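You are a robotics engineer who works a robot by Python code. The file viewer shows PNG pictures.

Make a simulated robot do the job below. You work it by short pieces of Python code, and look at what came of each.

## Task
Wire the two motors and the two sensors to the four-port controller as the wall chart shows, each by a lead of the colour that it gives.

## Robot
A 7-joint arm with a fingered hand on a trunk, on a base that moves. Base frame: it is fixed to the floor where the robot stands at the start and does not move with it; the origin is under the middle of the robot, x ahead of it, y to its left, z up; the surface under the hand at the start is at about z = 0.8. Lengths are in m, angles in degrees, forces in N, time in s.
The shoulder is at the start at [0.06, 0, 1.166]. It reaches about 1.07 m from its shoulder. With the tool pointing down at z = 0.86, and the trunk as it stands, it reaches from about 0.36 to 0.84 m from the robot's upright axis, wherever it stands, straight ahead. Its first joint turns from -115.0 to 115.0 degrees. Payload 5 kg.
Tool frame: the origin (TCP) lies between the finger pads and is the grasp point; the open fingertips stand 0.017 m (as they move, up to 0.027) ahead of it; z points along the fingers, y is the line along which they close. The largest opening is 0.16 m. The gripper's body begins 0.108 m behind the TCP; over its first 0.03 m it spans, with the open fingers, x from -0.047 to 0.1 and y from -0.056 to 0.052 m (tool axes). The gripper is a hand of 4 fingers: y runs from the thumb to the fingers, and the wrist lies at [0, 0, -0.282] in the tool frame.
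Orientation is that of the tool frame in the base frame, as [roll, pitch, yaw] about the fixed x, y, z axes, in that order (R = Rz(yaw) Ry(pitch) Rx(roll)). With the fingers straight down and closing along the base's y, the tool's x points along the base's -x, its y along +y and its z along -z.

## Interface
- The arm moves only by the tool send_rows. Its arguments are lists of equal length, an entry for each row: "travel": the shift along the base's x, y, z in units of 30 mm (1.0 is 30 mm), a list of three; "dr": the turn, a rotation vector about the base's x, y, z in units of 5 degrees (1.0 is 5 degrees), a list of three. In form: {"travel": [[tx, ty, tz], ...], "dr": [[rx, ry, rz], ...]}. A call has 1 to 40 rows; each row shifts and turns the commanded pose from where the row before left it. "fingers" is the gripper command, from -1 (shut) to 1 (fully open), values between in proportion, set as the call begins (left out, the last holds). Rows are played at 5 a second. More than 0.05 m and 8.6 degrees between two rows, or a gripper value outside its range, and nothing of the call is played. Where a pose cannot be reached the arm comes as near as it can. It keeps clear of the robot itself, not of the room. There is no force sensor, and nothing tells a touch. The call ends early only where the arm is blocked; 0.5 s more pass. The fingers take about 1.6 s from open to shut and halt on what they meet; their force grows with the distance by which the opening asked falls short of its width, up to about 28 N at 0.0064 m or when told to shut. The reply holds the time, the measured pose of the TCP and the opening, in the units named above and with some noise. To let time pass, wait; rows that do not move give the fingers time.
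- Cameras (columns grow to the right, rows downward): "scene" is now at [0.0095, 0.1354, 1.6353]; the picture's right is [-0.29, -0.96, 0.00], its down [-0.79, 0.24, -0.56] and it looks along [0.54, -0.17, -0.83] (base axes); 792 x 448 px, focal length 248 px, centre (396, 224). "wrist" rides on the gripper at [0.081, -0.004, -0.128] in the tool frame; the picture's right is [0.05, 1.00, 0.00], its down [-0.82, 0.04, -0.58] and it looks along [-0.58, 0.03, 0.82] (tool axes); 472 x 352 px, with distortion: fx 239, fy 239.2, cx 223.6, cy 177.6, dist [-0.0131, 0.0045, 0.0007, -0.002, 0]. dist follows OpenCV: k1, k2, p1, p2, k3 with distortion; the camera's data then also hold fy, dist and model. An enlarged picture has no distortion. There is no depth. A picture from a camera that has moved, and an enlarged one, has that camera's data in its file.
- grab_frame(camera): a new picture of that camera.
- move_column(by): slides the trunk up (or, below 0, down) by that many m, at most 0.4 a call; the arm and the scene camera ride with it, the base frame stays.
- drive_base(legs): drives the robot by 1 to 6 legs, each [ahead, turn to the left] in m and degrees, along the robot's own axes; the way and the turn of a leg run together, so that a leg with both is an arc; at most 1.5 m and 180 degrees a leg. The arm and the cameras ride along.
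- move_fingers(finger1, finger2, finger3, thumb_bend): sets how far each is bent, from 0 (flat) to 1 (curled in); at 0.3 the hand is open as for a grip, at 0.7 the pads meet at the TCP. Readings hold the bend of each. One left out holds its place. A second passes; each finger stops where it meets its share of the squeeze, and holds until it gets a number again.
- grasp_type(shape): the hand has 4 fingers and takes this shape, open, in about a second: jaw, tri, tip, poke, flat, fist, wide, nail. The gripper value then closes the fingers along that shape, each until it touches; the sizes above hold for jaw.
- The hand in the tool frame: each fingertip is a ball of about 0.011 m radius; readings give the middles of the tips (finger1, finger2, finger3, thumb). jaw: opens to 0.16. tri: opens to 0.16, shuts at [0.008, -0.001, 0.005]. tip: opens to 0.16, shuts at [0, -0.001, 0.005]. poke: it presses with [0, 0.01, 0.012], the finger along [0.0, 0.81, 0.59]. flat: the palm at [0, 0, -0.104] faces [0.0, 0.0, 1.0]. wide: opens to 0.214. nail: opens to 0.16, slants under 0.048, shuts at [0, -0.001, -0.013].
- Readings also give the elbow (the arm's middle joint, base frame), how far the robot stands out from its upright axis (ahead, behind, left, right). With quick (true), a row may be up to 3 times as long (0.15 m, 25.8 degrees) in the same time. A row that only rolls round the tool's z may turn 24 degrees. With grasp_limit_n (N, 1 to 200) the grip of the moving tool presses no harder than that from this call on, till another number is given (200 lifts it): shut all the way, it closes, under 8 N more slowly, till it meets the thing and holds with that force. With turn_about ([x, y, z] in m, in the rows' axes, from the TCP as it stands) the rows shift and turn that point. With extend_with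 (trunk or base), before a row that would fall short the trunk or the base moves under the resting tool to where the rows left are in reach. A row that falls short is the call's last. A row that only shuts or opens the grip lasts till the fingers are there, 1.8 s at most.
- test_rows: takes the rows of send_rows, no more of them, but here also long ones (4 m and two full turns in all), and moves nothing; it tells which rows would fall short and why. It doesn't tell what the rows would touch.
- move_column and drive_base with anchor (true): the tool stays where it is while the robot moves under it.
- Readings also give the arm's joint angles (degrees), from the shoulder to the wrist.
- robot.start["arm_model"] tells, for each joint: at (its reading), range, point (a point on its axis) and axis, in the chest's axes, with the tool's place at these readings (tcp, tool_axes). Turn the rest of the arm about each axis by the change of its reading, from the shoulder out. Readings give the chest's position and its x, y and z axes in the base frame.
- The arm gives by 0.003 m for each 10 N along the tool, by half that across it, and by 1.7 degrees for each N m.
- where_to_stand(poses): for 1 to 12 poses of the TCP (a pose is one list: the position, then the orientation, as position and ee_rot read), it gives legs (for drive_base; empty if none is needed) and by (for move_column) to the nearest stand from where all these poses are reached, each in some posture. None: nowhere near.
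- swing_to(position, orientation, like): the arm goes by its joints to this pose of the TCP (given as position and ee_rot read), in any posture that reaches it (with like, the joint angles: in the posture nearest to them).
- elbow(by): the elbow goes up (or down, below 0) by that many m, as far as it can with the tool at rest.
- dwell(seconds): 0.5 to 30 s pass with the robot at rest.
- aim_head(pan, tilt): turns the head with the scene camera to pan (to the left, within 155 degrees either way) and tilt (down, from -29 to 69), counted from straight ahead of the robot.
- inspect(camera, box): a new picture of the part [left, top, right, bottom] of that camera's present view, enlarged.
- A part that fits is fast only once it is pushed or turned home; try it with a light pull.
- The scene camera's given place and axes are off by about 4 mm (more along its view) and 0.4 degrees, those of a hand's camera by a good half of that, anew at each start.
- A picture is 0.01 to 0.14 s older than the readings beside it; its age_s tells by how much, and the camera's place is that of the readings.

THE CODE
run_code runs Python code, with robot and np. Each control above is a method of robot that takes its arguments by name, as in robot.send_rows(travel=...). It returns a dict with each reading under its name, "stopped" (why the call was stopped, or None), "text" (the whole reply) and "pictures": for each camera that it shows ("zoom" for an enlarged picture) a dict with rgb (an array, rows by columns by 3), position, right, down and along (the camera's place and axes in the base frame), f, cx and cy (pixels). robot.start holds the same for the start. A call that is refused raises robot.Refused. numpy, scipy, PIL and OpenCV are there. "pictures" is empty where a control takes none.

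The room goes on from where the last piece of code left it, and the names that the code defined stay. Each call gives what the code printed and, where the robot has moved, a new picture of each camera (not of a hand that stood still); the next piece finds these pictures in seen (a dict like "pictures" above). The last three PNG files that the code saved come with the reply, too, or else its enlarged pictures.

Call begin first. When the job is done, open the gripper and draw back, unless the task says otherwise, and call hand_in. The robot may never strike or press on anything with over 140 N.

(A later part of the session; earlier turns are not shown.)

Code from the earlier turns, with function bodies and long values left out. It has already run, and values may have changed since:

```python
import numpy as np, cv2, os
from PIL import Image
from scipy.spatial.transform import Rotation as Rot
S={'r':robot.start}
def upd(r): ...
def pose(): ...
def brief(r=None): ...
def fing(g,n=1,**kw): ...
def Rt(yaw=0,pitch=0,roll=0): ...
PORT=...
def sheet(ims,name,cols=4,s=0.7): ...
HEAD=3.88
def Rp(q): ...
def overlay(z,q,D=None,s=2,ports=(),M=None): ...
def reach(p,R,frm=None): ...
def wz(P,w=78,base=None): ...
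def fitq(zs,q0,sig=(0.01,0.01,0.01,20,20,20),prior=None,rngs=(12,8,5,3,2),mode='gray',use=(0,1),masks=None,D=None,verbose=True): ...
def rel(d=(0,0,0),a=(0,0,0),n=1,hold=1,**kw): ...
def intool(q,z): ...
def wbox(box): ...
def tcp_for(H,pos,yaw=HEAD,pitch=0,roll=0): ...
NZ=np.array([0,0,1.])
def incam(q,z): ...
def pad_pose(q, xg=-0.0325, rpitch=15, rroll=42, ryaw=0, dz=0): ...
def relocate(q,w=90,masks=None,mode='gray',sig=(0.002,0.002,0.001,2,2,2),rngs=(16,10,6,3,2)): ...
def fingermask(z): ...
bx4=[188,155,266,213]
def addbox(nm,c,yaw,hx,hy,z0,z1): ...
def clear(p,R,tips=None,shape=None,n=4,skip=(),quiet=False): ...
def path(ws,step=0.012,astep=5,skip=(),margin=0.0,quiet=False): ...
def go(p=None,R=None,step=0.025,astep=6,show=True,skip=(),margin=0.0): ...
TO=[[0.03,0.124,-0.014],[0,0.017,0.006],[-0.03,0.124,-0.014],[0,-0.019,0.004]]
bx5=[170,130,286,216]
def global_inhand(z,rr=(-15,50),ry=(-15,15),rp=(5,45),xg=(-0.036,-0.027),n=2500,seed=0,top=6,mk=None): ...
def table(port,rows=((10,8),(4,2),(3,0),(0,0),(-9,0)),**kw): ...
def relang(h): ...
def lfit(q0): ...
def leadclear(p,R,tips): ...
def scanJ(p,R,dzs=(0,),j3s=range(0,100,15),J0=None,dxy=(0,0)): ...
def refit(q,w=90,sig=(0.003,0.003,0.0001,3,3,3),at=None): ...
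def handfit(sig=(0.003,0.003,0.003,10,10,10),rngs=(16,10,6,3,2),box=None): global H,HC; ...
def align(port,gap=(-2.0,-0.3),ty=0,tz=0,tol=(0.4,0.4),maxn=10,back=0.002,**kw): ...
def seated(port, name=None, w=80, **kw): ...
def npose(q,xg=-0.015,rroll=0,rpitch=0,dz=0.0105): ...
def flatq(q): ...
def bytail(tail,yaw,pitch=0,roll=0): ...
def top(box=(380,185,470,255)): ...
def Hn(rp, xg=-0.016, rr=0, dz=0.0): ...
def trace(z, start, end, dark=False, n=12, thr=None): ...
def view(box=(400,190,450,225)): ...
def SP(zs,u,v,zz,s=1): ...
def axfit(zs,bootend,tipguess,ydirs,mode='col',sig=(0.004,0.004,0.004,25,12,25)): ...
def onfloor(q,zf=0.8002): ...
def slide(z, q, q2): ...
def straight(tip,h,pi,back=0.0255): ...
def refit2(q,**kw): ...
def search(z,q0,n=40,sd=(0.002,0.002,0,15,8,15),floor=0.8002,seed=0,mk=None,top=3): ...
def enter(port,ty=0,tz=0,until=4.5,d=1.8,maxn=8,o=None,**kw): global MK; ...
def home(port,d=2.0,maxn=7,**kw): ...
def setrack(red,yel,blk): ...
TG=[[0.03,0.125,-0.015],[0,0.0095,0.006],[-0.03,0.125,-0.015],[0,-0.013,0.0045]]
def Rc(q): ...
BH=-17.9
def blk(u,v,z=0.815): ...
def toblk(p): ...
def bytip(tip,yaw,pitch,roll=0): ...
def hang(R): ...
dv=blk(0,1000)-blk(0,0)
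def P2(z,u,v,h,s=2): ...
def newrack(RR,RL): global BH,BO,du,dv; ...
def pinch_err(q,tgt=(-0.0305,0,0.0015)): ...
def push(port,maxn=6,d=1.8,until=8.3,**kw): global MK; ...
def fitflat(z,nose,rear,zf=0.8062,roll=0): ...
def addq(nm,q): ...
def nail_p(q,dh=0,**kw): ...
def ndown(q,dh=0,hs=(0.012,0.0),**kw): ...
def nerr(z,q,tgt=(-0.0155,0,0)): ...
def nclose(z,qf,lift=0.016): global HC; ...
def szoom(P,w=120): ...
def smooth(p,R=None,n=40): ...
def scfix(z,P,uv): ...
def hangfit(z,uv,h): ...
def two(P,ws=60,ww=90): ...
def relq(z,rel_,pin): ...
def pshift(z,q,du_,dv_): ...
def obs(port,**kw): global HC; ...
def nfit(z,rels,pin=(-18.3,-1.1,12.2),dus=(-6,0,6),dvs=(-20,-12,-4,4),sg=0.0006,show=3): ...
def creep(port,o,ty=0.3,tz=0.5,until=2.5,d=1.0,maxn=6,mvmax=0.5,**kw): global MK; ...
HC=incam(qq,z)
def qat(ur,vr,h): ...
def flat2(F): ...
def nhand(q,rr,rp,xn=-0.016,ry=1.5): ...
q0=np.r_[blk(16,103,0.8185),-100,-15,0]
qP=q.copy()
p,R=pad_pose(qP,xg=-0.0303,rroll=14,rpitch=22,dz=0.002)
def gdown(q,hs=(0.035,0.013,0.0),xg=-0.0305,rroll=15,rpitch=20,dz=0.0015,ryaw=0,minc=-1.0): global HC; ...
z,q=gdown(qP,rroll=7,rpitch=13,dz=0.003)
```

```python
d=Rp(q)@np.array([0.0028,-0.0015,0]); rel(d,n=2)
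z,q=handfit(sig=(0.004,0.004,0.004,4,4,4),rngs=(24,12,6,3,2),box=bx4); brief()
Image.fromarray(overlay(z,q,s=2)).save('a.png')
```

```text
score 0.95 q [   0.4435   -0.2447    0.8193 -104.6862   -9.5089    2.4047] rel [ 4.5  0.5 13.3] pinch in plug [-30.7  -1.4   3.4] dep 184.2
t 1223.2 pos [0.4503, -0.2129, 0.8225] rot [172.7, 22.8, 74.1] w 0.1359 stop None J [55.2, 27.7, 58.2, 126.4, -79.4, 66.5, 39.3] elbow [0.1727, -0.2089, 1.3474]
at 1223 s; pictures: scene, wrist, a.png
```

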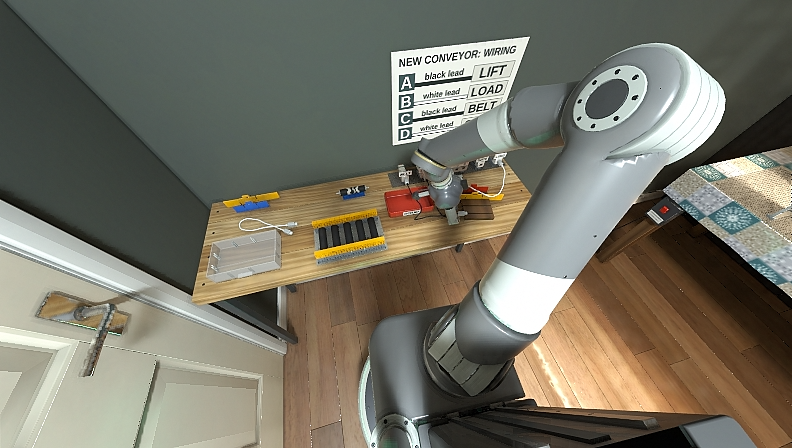

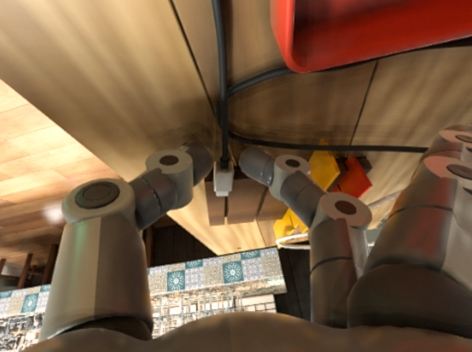

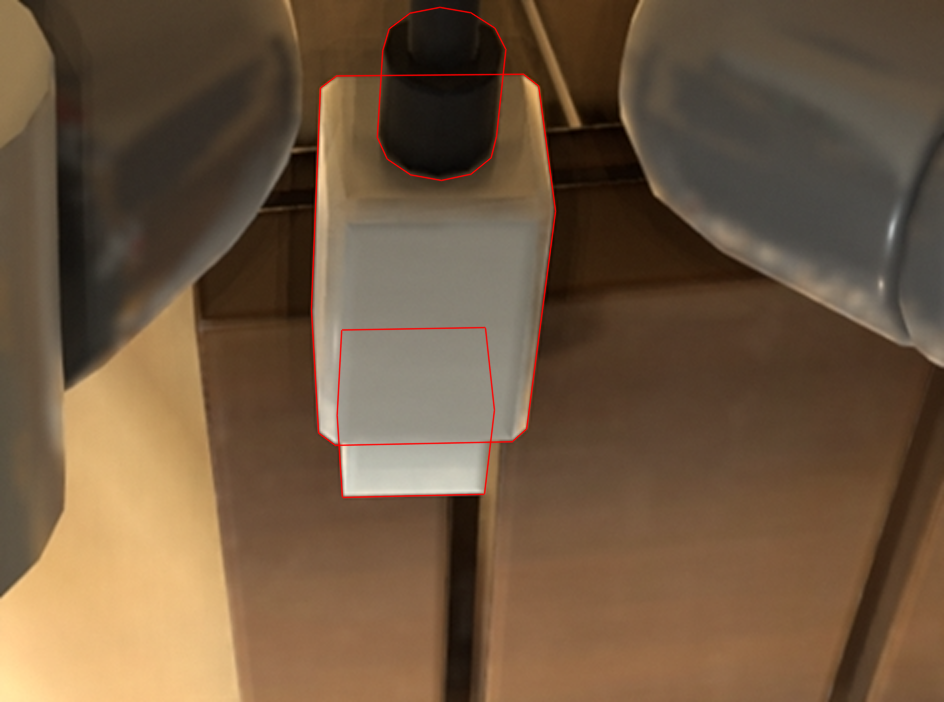

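```python
fing(-1,3,grasp_limit_n=6); ims=[wbox(bx4)['rgb']]; rel([0,0,0.008],n=2)
for i in range(2): upd(robot.move_fingers(finger1=0,finger3=0))
z=wbox(bx4); q=global_inhand(z,rr=(-10,20),ry=(-15,15),rp=(5,45),xg=(-0.035,-0.028)); HC=incam(q,z); H=intool(q,z); print(q.round(4),S['r']['fingertips'])
ims.append(overlay(z,q,s=1)); sheet(ims,'a.png',2,1.5)
```

```text
g -1 w 0.0 bend [0.1, 0.71, 0.09, 0.69] tips [[0.0299, 0.1129, -0.0049], [-0.0006, 0.0092, 0.0064], [-0.0301, 0.117, -0.0079], [-0.0001, -0.0131, 0.0036]]
0.97 rel roll,yaw,pitch [ 8.7 -0.2 21.9] pinch in plug [-30.1   1.    2.6] dep 187.2
0.97 rel roll,yaw,pitch [ 8.7 -0.2 21.9] pinch in plug [-29.8   1.    2.4] dep 186.9
0.97 rel roll,yaw,pitch [ 8.6 -0.2 21.8] pinch in plug [-29.8   1.    2.4] dep 186.9
[   0.4424   -0.2453    0.8226 -103.0299   -1.1078   -1.9792] [[0.0302, 0.1154, -0.0061], [0.0, 0.0079, 0.0062], [-0.0301, 0.1253, -0.0162], [-0.0001, -0.0131, 0.0036]]
at 1228 s; pictures: scene, wrist, a.png
```

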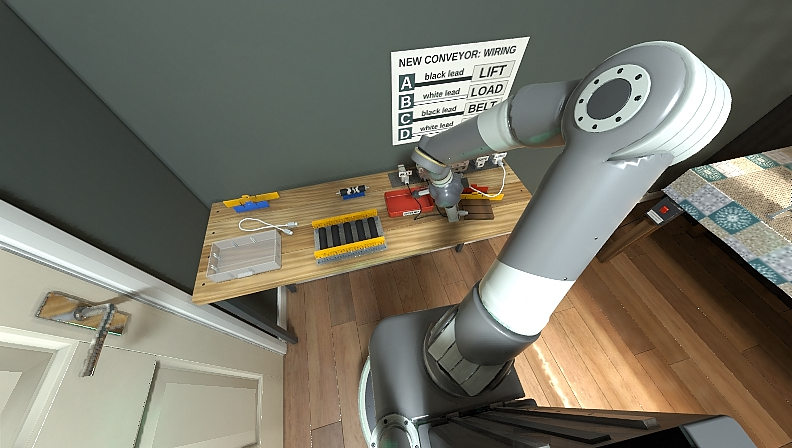

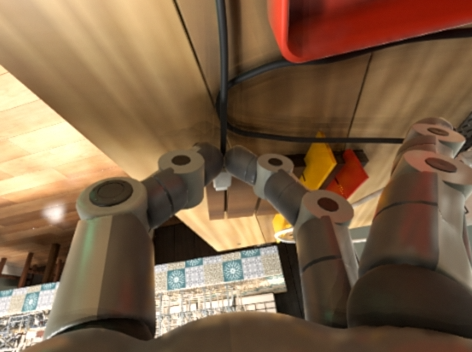

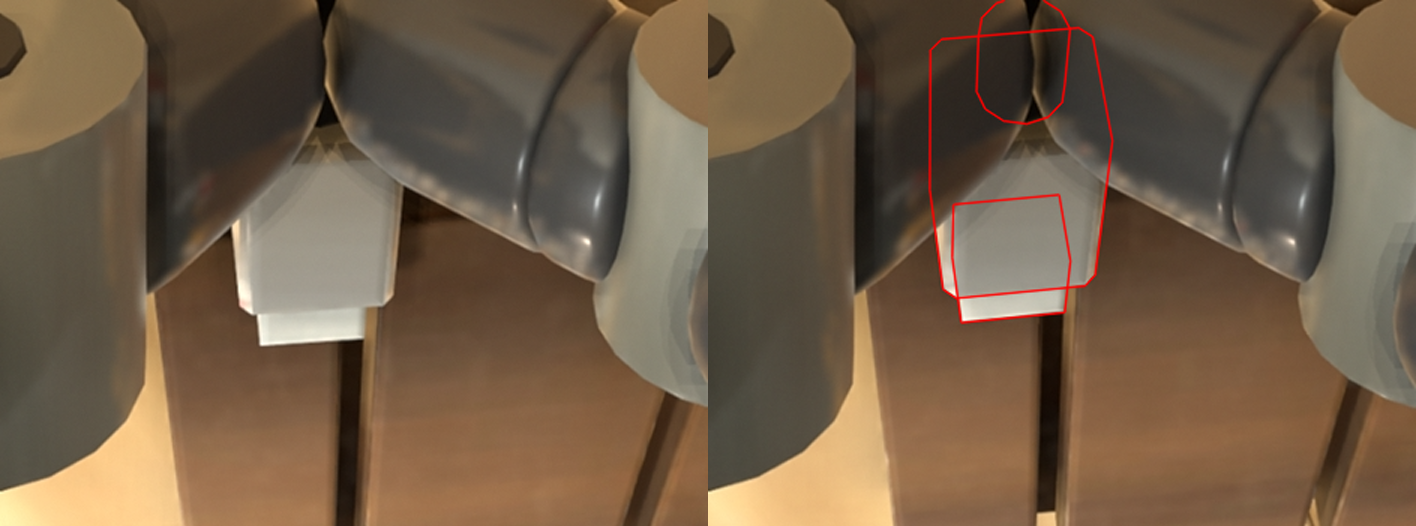

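```python
table('C',rows=((10,8),(3,0),(-4,0),(-9,0)))
for rr,rp in ((12,22),(15,22),(12,30),(15,30)):
    p,R=pad_pose(np.r_[PORT['C'],HEAD,0,0],xg=-0.030,rroll=rr,rpitch=rp,dz=0.001); print(rr,rp,end=' '); clear(p,R,tips=TG)
```

```text
10 8 [(12.5, 'bootB', 'f2_0'), (18.1, 'plugB', 'f2_0'), (26.3, 'tray3', 'f1_0'), (26.9, 'LIFTlab', 'f3_0')]
3 0 [(4.4, 'bootB', 'f2_0'), (10.9, 'plugB', 'f2_0'), (16.5, 'LIFTlab', 'f3_0'), (19.3, 'tray3', 'f1_0')]
-4 0 [(-0.4, 'bootB', 'f2_0'), (4.4, 'plugB', 'f2_0'), (11.0, 'LIFTlab', 'f3_0'), (17.9, 'plugA', 'f2_drum1')]
-9 0 [(-2.0, 'bootB', 'f2_0'), (-0.1, 'plugB', 'f2_0'), (7.7, 'LIFTlab', 'f3_0'), (16.9, 'plugA', 'f2_0')]
12 22 [(-1.0, 'bootB', 'f2_0'), (0.5, 'plugB', 'f2_0'), (11.0, 'LIFTlab', 'f3_0'), (17.7, 'ctrl', 'thumb0')]
15 22 [(-0.1, 'bootB', 'f2_0'), (0.9, 'plugB', 'f2_0'), (16.4, 'LIFTlab', 'f3_0'), (17.7, 'ctrl', 'thumb0')]
12 30 [(-1.2, 'bootB', 'f2_0'), (0.9, 'plugB', 'f2_0'), (15.5, 'LIFTlab', 'f3_0'), (17.8, 'ctrl', 'thumb0')]
15 30 [(-0.3, 'bootB', 'f2_0'), (1.3, 'plugB', 'f2_0'), (17.8, 'ctrl', 'thumb0'), (18.7, 'table', 'thumbnail')]
at 1228 s; pictures: none, as the robot has not moved
```

```python
rel(-dv*0.006+[0,0,0.002],n=2); fing(-1,3,grasp_limit_n=10); fing(-1,3,grasp_limit_n=14); flat2(14)
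z,q=handfit(box=bx4,rngs=(12,6,3,2,2),sig=(0.001,0.001,0.001,5,5,5)); rel([0,0,0.02],n=3); z,q=handfit(box=bx4,rngs=(12,6,3,2,2),sig=(0.001,0.001,0.001,5,5,5)); print(S['r']['fingertips'])
Image.fromarray(overlay(z,q,s=2)).save('a.png')
```

```text
g -1 w 0.0 bend [0.06, 0.7, 0.05, 0.7] tips [[0.0303, 0.12, -0.0115], [-0.0002, 0.0094, 0.007], [-0.0303, 0.1212, -0.0114], [0.0012, -0.0105, 0.0048]]
g -1 w 0.0 bend [0.22, 0.7, 0.25, 0.7] tips [[0.0306, 0.1009, 0.0014], [-0.0005, 0.0082, 0.0073], [-0.0299, 0.0973, 0.0027], [0.0012, -0.0105, 0.0048]]
idle [0.1248 0.1261]
score 0.19 q [   0.4424   -0.2534    0.8248 -102.1007   -2.6503   -1.9497] rel [ 8.6 -1.4 20.5] pinch in plug [-31.1   1.4   2.1] dep 187.1
score 0.27 q [   0.4396   -0.2512    0.8464 -102.8693   -8.3966   -8.4622] rel [15.1 -1.3 14.7] pinch in plug [-30.9   3.    6.1] dep 187.1
[[0.03, 0.1248, -0.0167], [0.0001, 0.0091, 0.0084], [-0.0305, 0.128, -0.0184], [0.0012, -0.0105, 0.0048]]
at 1234 s; pictures: scene, wrist, a.png
```

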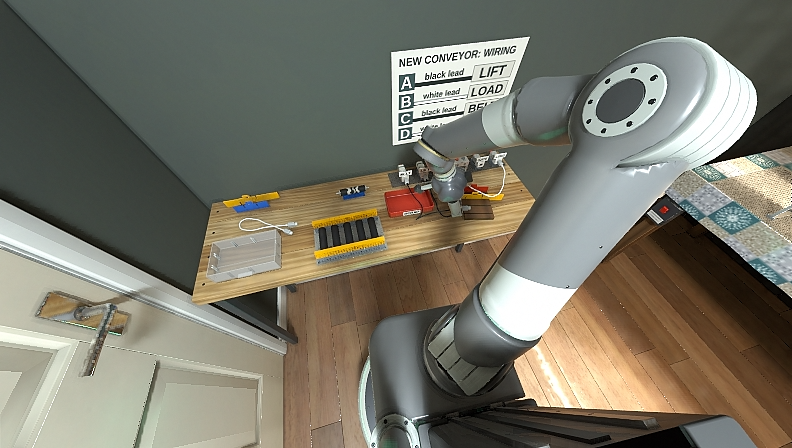

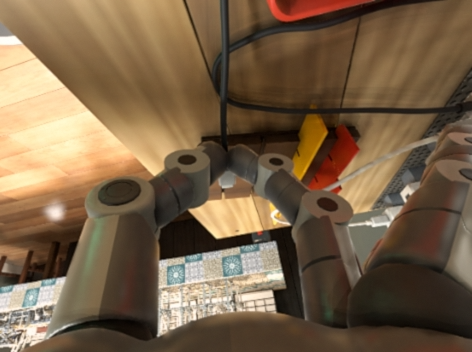

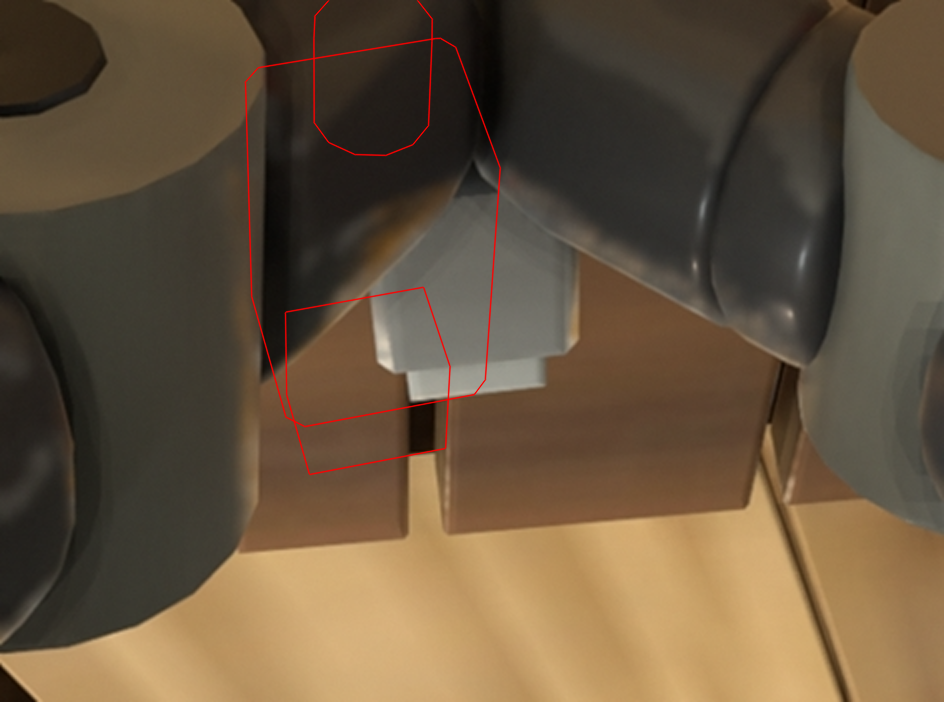

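```python
z=wbox(bx4); q=global_inhand(z,rr=(-5,20),ry=(-15,15),rp=(10,40),xg=(-0.035,-0.028)); HC=incam(q,z); H=intool(q,z); print(q.round(4))
Image.fromarray(overlay(z,q,s=2)).save('a.png'); table('C',rows=((10,8),(3,0),(-4,0),(-9,0)))
```

```text
0.98 rel roll,yaw,pitch [ 7.2 -4.9 24. ] pinch in plug [-30.6  -0.6   3.9] dep 188.5
0.98 rel roll,yaw,pitch [ 7.3 -4.8 24. ] pinch in plug [-30.8  -0.7   4. ] dep 188.6
0.98 rel roll,yaw,pitch [ 7.4 -4.8 24.1] pinch in plug [-30.9  -0.7   4. ] dep 188.8
[  0.4466  -0.2518   0.8432 -98.1939   0.4854  -0.3953]
10 8 [(13.2, 'bootB', 'f2_0'), (18.4, 'plugB', 'f2_0'), (22.9, 'LIFTlab', 'f3_0'), (26.6, 'redtab', 'thumb0')]
3 0 [(4.7, 'bootB', 'f2_0'), (10.4, 'plugB', 'f2_0'), (12.2, 'LIFTlab', 'f3_0'), (21.4, 'plugA', 'f2_drum1')]
-4 0 [(0.6, 'bootB', 'f2_0'), (4.0, 'plugB', 'f2_0'), (8.4, 'LIFTlab', 'f3_0'), (19.2, 'plugA', 'f2_drum1')]
-9 0 [(-0.5, 'bootB', 'f2_0'), (-0.1, 'plugB', 'f2_0'), (6.9, 'LIFTlab', 'f3_0'), (17.1, 'plugA', 'f2_0')]
at 1234 s; pictures: a.png
```

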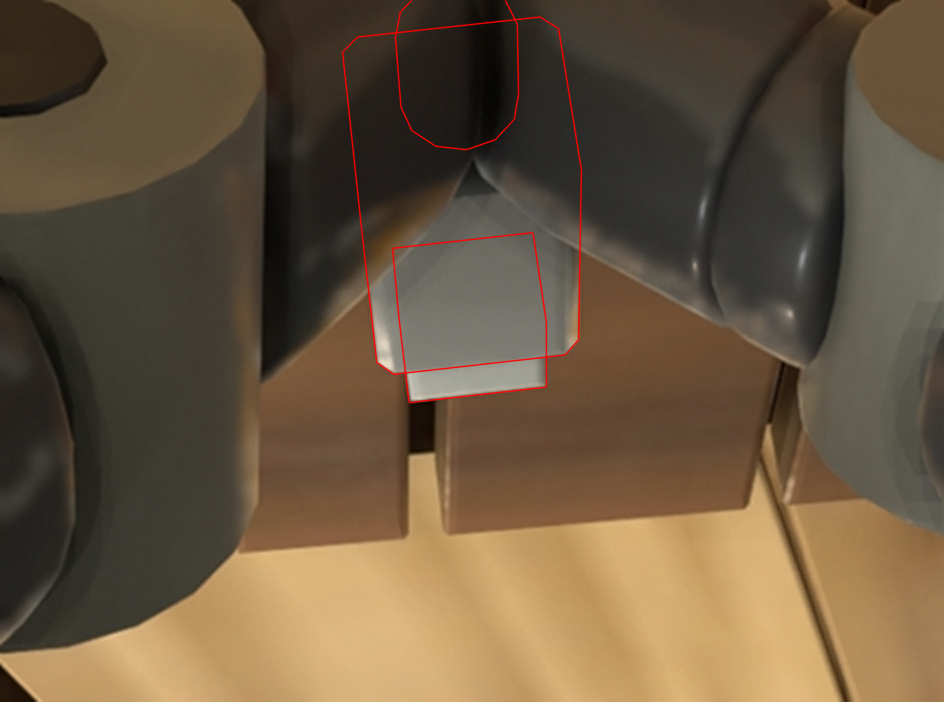

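```python
qt=qat(12,106.5,-101); p,R=tcp_for(H,qt[:3],-101); clear(p,R)
path([(p+[0,0,0.008],R)],step=0.005,astep=3); rel(); z,q=handfit(box=bx4,rngs=(12,6,3,2,2),sig=(0.001,0.001,0.001,3,3,3))
p,R=tcp_for(H,qt[:3]+[0,0,0.0005],-101); rel(p-pose()[0],n=3); z,q=handfit(box=bx4,rngs=(12,6,3,2,2),sig=(0.001,0.001,0.001,3,3,3)); print('rear',toblk(q[:3]-Rp(q)[:,0]*0.022))
z=wbox(bx5); Image.fromarray(overlay(z,q,s=2)).save('a.png'); clear(*pose())
```

```text
[(3.7, 'block', 'f2nail'), (7.7, 'table', 'thumbnail'), (23.4, 'bootA', 'f1_0'), (24.2, 'redtab', 'f3_0')]
t 1235.8 pos [0.4409, -0.2295, 0.8377] rot [172.2, 23.3, 70.8] w 0.1274 stop None J [58.3, 25.4, 59.3, 126.5, -77.3, 66.9, 38.3] elbow [0.1591, -0.2042, 1.3527]
score 0.96 q [   0.4374   -0.262     0.8282 -101.3881    0.4428    0.1572] rel [ 7.1 -4.6 24.3] pinch in plug [-30.2  -2.1   3.3] dep 188.1
score 0.65 q [   0.4358   -0.2606    0.8223 -100.6335   -0.1511    0.1808] rel [ 6.9 -5.5 23.9] pinch in plug [-30.8   0.5   0.9] dep 187.3
rear [ 10.7 107. ]
[(4.1, 'block', 'f2_0'), (7.2, 'table', 'thumbnail'), (23.7, 'bootA', 'f1_0'), (23.8, 'redtab', 'f3_0')]
at 1237 s; pictures: scene, wrist, a.png
```

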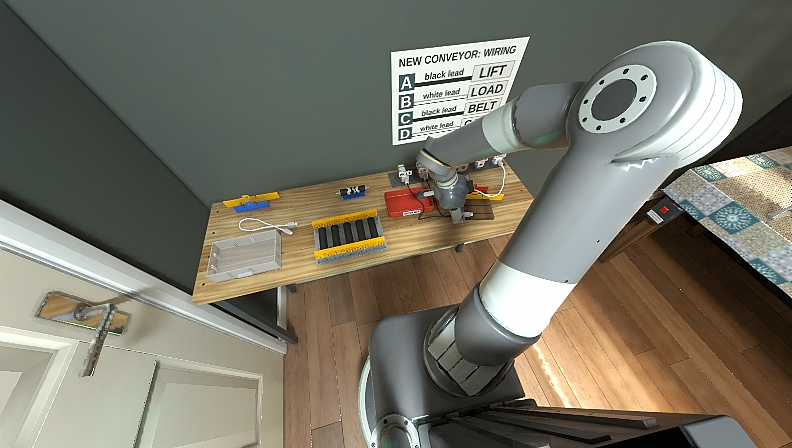

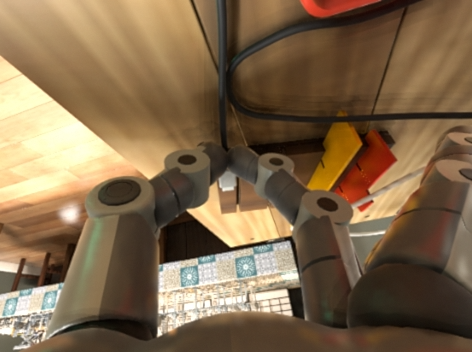

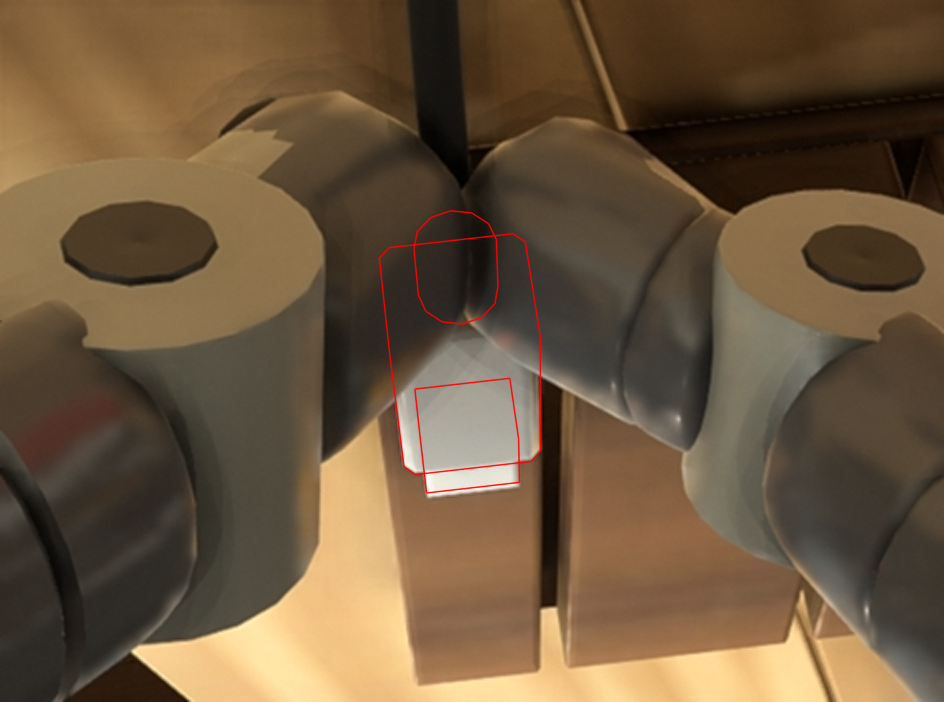

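```python
rel([0,0,-0.0012]); fing(-0.9,3,grasp_limit_n=6)
for i in range(2): upd(robot.move_fingers(finger1=0,finger3=0))
z=wbox(bx4); q=global_inhand(z,rr=(-5,20),ry=(-15,15),rp=(10,35),xg=(-0.033,-0.026)); HC=incam(q,z); H=intool(q,z); print(q.round(4),'rear',toblk(q[:3]-Rp(q)[:,0]*0.022),S['r']['fingertips'])
z=wbox(bx5); Image.fromarray(overlay(z,q,s=2)).save('a.png'); clear(*pose())
```

```text
g -0.9 w 0.0091 bend [0.06, 0.69, 0.06, 0.68] tips [[0.0296, 0.1193, -0.0098], [-0.0001, 0.0124, 0.0049], [-0.0298, 0.12, -0.0116], [-0.0006, -0.0159, 0.0028]]
0.98 rel roll,yaw,pitch [ 6.2 11.5 18. ] pinch in plug [-27.3  -1.3   5.1] dep 184.6
0.98 rel roll,yaw,pitch [ 6.2 11.5 18. ] pinch in plug [-27.3  -1.3   5. ] dep 184.5
0.98 rel roll,yaw,pitch [ 6.4 11.6 18. ] pinch in plug [-27.5  -1.4   5.2] dep 184.7
[   0.4281   -0.2567    0.8211 -118.264    -3.7048    1.8699] rear [  9.  108.4] [[0.0298, 0.1256, -0.0154], [-0.0001, 0.0124, 0.0049], [-0.0303, 0.1255, -0.0154], [-0.0006, -0.0159, 0.0028]]
[(3.5, 'block', 'f2nail'), (7.7, 'table', 'thumbnail'), (18.3, 'redtab', 'f3_0'), (21.6, 'red', 'f3_0')]
at 1241 s; pictures: scene, wrist, a.png
```

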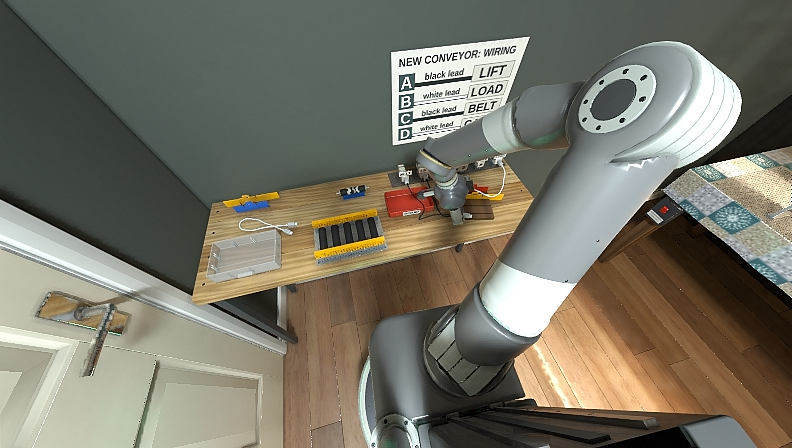

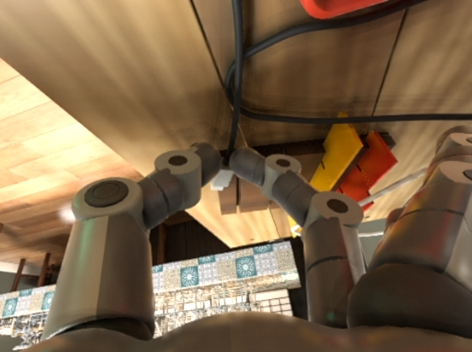

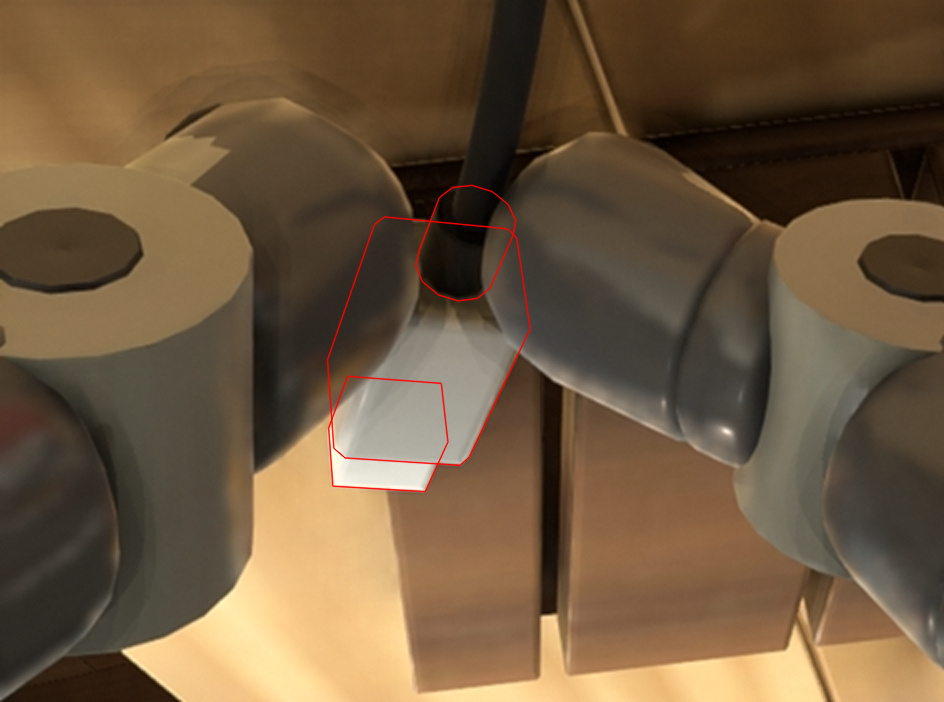

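```python
import inspect as _i
z,q=handfit(sig=(0.002,0.002,0.002,4,4,4),rngs=(5,3,2,2))
Image.fromarray(overlay(z,q,s=2)).save('a.png')
w=robot.grab_frame(camera='wrist')['pictures']['wrist']; Image.fromarray(w['rgb']).resize((944,704)).save('b.png')
s=robot.grab_frame(camera='scene')['pictures']['scene']; Image.fromarray(s['rgb']).resize((1584,896)).save('c.png')
brief(); print(S['r']['fingertips'])
```

```text
score 0.98 q [   0.428    -0.2567    0.821  -118.244    -3.6837    1.7685] rel [ 6.3 11.5 18. ] pinch in plug [-27.4  -1.3   5.1] dep 184.7
t 1240.9 pos [0.4408, -0.23, 0.8279] rot [172.2, 23.1, 70.8] w 0.1312 stop None J [57.3, 26.3, 58.3, 127.1, -78.4, 66.3, 40.0] elbow [0.1603, -0.2093, 1.3475]
[[0.0298, 0.1256, -0.0154], [-0.0001, 0.0124, 0.0049], [-0.0303, 0.1255, -0.0154], [-0.0006, -0.0159, 0.0028]]
at 1241 s; pictures: a.png, b.png, c.png
```

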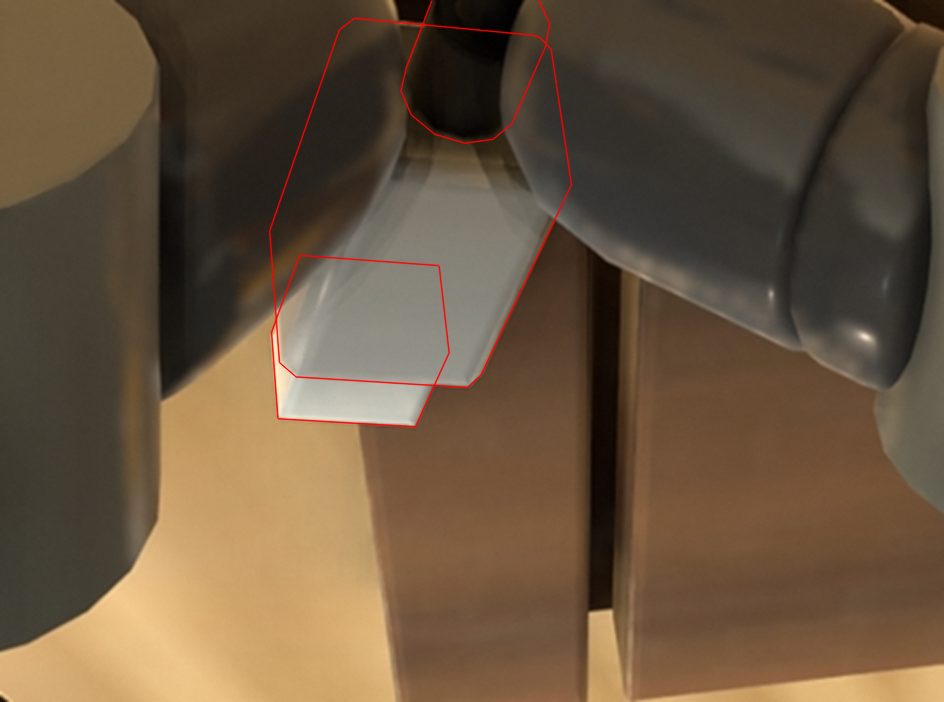

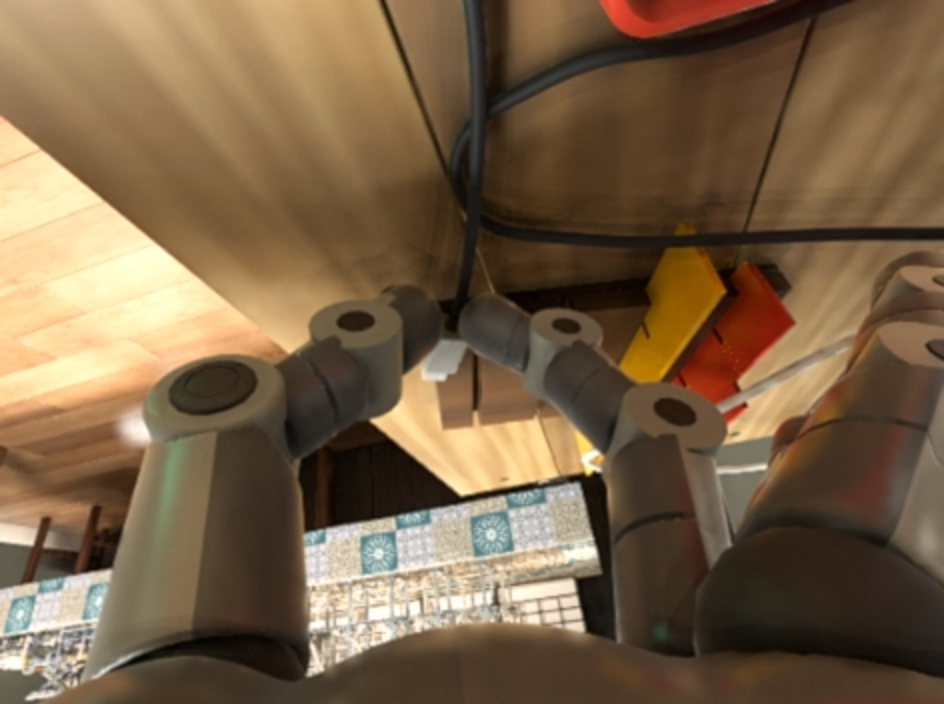

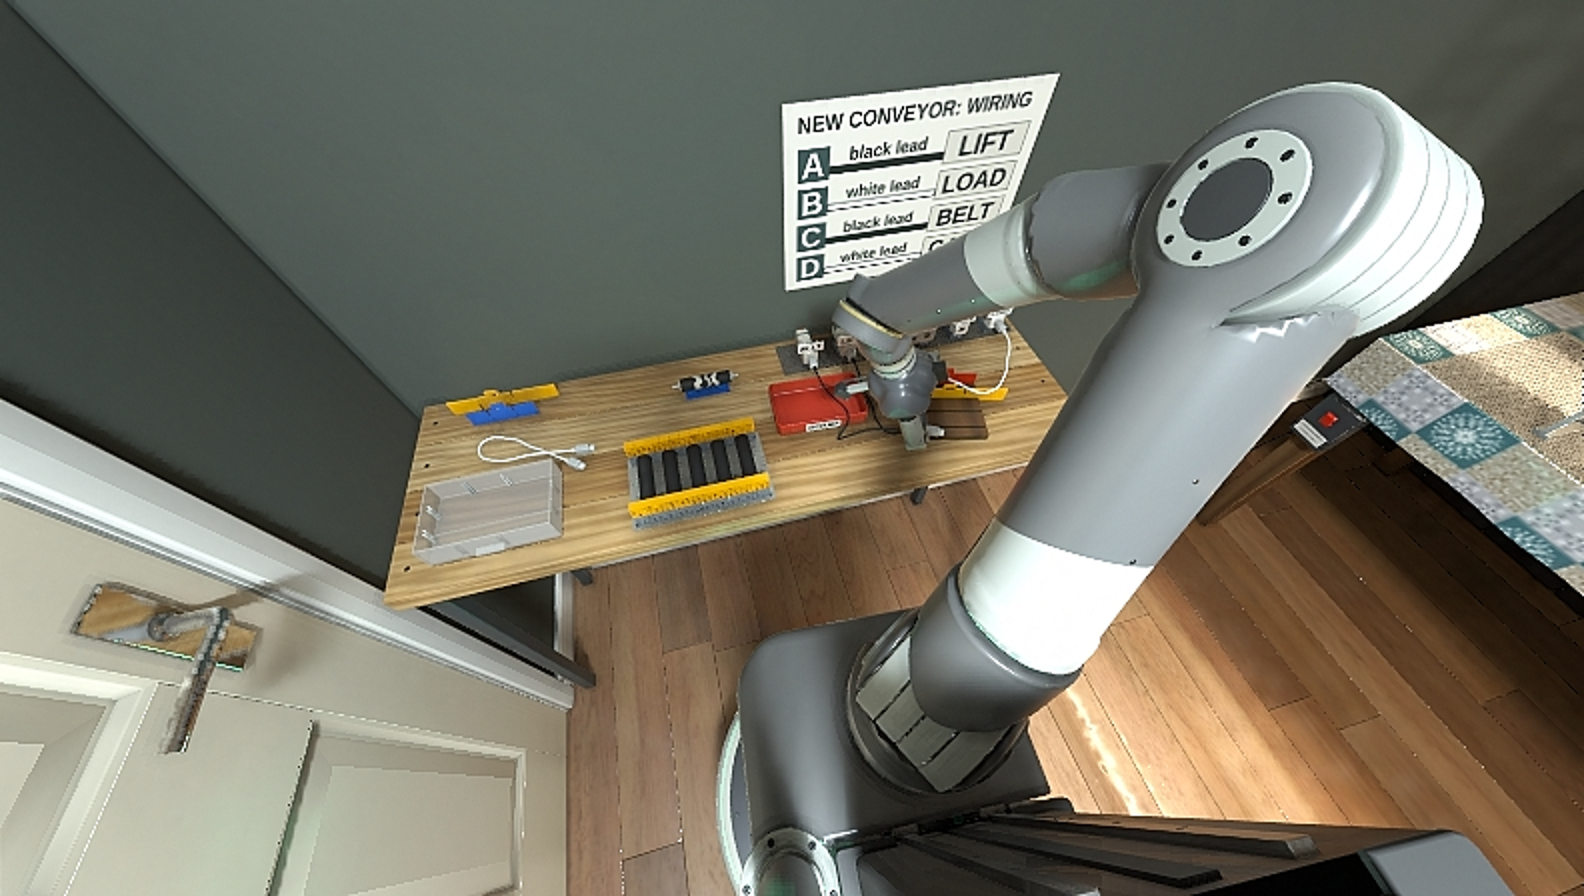

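```python
p0,R0=pose(); T=np.array(S['r']['fingertips']); c=p0+R0@(T[1]*0.53+T[3]*0.47); print('pinch',c, toblk(c) if 'toblk' in globals() else '', hang(R0))
print('f2',toblk(p0+R0@T[1]),(p0+R0@T[1])[2],'th',toblk(p0+R0@T[3]),(p0+R0@T[3])[2])
loc=T[1]*0.53+T[3]*0.47
for (hd,pi,ro,dz) in [(-109,23,8,-0.004),(-112,23,15,-0.004),(-114,23,17,-0.004),(-114,23,17,-0.003)]:
    R=Rt(hd,pi,ro); cc=c+[0,0,dz]; p=cc-R@loc; print(hd,pi,ro,dz); clear(p,R)
    Hh=(R.T@(q[:3]-p),R.T@Rp(q)); print(relang(Hh), (p+R@T[1])[2],(p+R@T[3])[2])
z2=szoom(q[:3],60); Image.fromarray(overlay(z2,q,s=1)).save('a.png')
```

```text
pinch [ 0.4398 -0.2317  0.8244] [  9.3 114.2] [-109.2   23.1    7.8]
f2 [ 22.5 112.8] 0.8250217518703912 th [ -5.7 115.8] 0.8235988688094703
-109 23 8 -0.004
[(2.2, 'block', 'f2_0'), (3.6, 'table', 'thumbnail'), (16.0, 'redtab', 'f3_0'), (18.0, 'red', 'f3_0')]
[ 6.5 11.8 17.9] 0.8210654632161282 0.8195495772919369
-112 23 15 -0.004
[(1.7, 'table', 'thumbnail'), (3.1, 'block', 'f2_0'), (25.7, 'red', 'f1_0'), (26.6, 'redtab', 'f3_0')]
[13.  10.9 17.1] 0.8225524803514529 0.81787272818189
-114 23 17 -0.004
[(1.2, 'table', 'thumbnail'), (2.8, 'block', 'f2nail'), (25.9, 'red', 'f1_0'), (28.9, 'redtab', 'f3_0')]
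[14.8  9.6 17.3] 0.8229720279817787 0.8173996212796077
-114 23 17 -0.003
[(2.2, 'table', 'thumbnail'), (2.8, 'block', 'f2nail'), (26.5, 'red', 'f1_0'), (29.8, 'redtab', 'f3_0')]
[14.8  9.6 17.3] 0.8239720279817787 0.8183996212796077
at 1241 s; pictures: a.png
```

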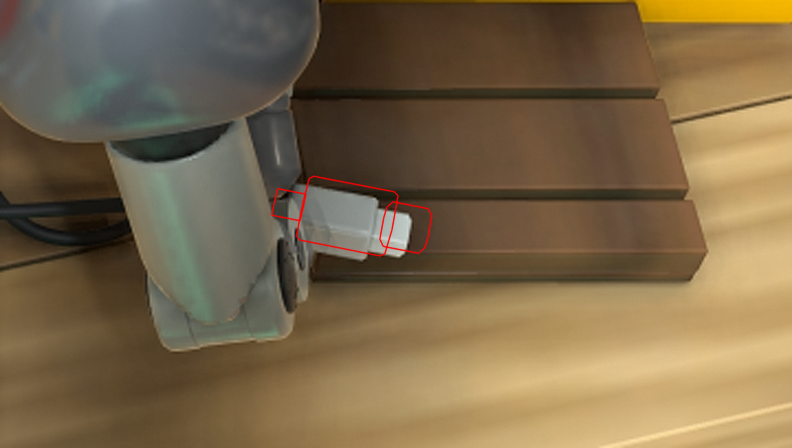

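```python
ims=[]
for (hd,pi,ro,dz) in [(-111,23,12,-0.002),(-113,23,16,-0.0037)]:
    R=Rt(hd,pi,ro); cc=c+[0,0,dz]; p=cc-R@loc
    p0,R0=pose(); rel(p-p0,Rot.from_matrix(R@R0.T).as_rotvec(degrees=True),n=3)
    z=wbox(bx4); mk=fingermask(z); q=fitq(z,q,(0.003,0.003,0.001,5,4,4),masks=[mk],rngs=(16,10,6,3,2),mode='col',verbose=False); HC=incam(q,z)
    z,q=handfit(sig=(0.002,0.002,0.002,4,4,4),rngs=(5,3,2,2)); ims.append(overlay(z,q,s=1))
ims.append(szoom(q[:3],60)['rgb'])
sheet(ims,'a.png',3,1.0); brief(); print(S['r']['fingertips'])
```

```text
score 0.08 q [   0.4235   -0.2584    0.8217 -109.5578   -3.2751    1.7244] rel [ 9.6  2.8 19.7] pinch in plug [-32.    6.7   1.6] dep 185.2
score 0.08 q [   0.4215   -0.2586    0.822  -111.0969   -2.388     2.2571] rel [12.8  3.7 20.3] pinch in plug [-31.    7.1   0.7] dep 182.2
t 1243.9 pos [0.4403, -0.2306, 0.8256] rot [163.9, 22.9, 67.0] w 0.13 stop None J [57.9, 22.9, 58.2, 132.7, -83.7, 58.9, 53.3] elbow [0.1502, -0.1915, 1.3561]
[[0.0298, 0.1256, -0.0154], [-0.0003, 0.0106, 0.0054], [-0.0297, 0.1238, -0.0144], [-0.0001, -0.0151, 0.0026]]
at 1244 s; pictures: scene, wrist
```

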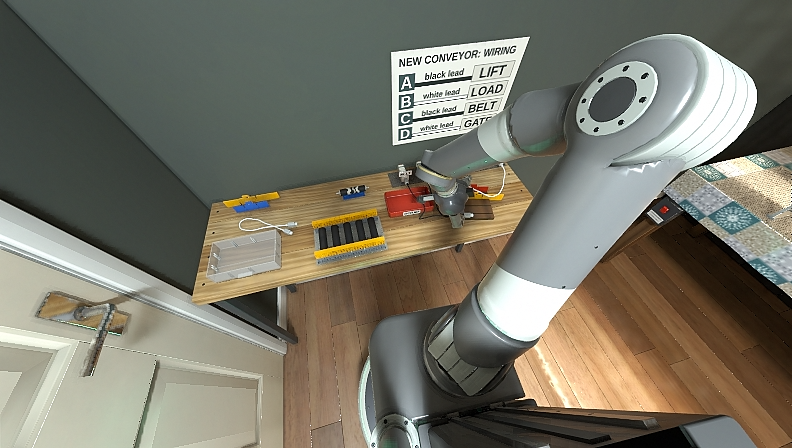

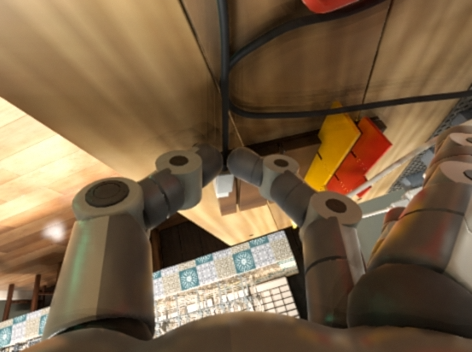

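View /tmp/a.png

```text
The path /tmp/a.png does not exist. Please provide a valid path.
```

```python
z=wbox(bx4); q=global_inhand(z,rr=(-10,35),ry=(-15,25),rp=(0,40)); HC=incam(q,z); H=intool(q,z); print(np.round(q,4))
Image.fromarray(overlay(z,q,s=2)).save('b.png'); Image.fromarray(szoom(q[:3],60)['rgb']).save('c.png')
```

```text
0.97 rel roll,yaw,pitch [13.7  0.5 14.6] pinch in plug [-31.3  -1.2   3.9] dep 184.2
0.97 rel roll,yaw,pitch [13.8  0.5 14.7] pinch in plug [-31.7  -1.3   4.1] dep 184.6
0.97 rel roll,yaw,pitch [13.7  0.5 14.6] pinch in plug [-31.3  -1.2   4. ] dep 184.2
[   0.43     -0.2624    0.8226 -109.4658   -8.7021    1.4092]
at 1244 s; pictures: b.png, c.png
```

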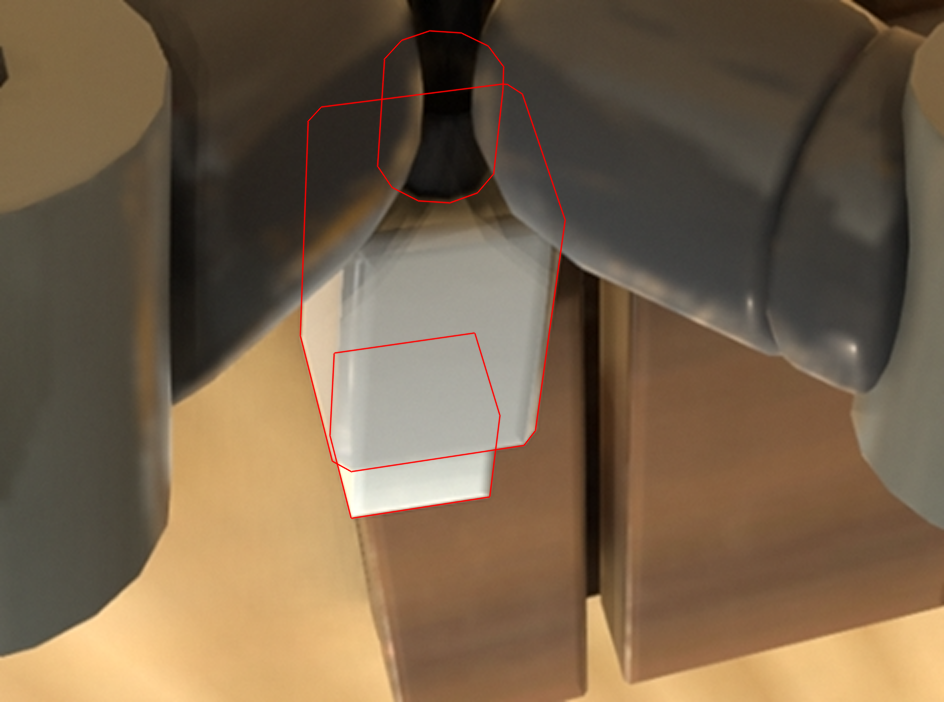

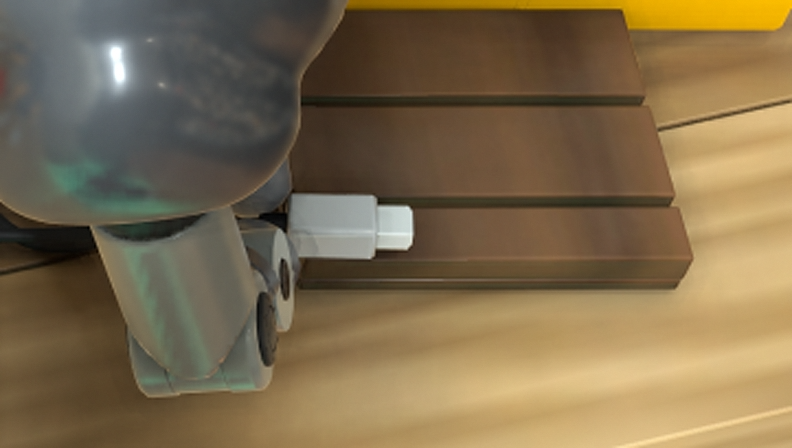

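```python
fing(-0.858,2,grasp_limit_n=6)
z=wbox(bx4); q=global_inhand(z,rr=(-10,35),ry=(-15,25),rp=(0,40)); HC=incam(q,z); H=intool(q,z); print(np.round(q,4))
sheet([overlay(z,q,s=2),szoom(q[:3],60)['rgb']],'a.png',2,0.9)
```

```text
g -0.858 w 0.0099 bend [0.01, 0.67, 0.01, 0.67] tips [[0.0304, 0.1256, -0.0144], [0.0, 0.0158, 0.0071], [-0.0297, 0.1251, -0.0155], [0.0001, -0.0184, 0.0041]]
0.96 rel roll,yaw,pitch [13.7  1.5 17.1] pinch in plug [-28.2  -0.8   3.3] dep 183.3
0.96 rel roll,yaw,pitch [13.7  1.5 17.1] pinch in plug [-28.2  -0.8   3.3] dep 183.4
0.84 rel roll,yaw,pitch [14.   1.4 19.2] pinch in plug [-30.3  -0.8   3.3] dep 185.5
[   0.4319   -0.2602    0.82   -109.7937   -5.8797    1.2389]
at 1248 s; pictures: scene, wrist, a.png
```

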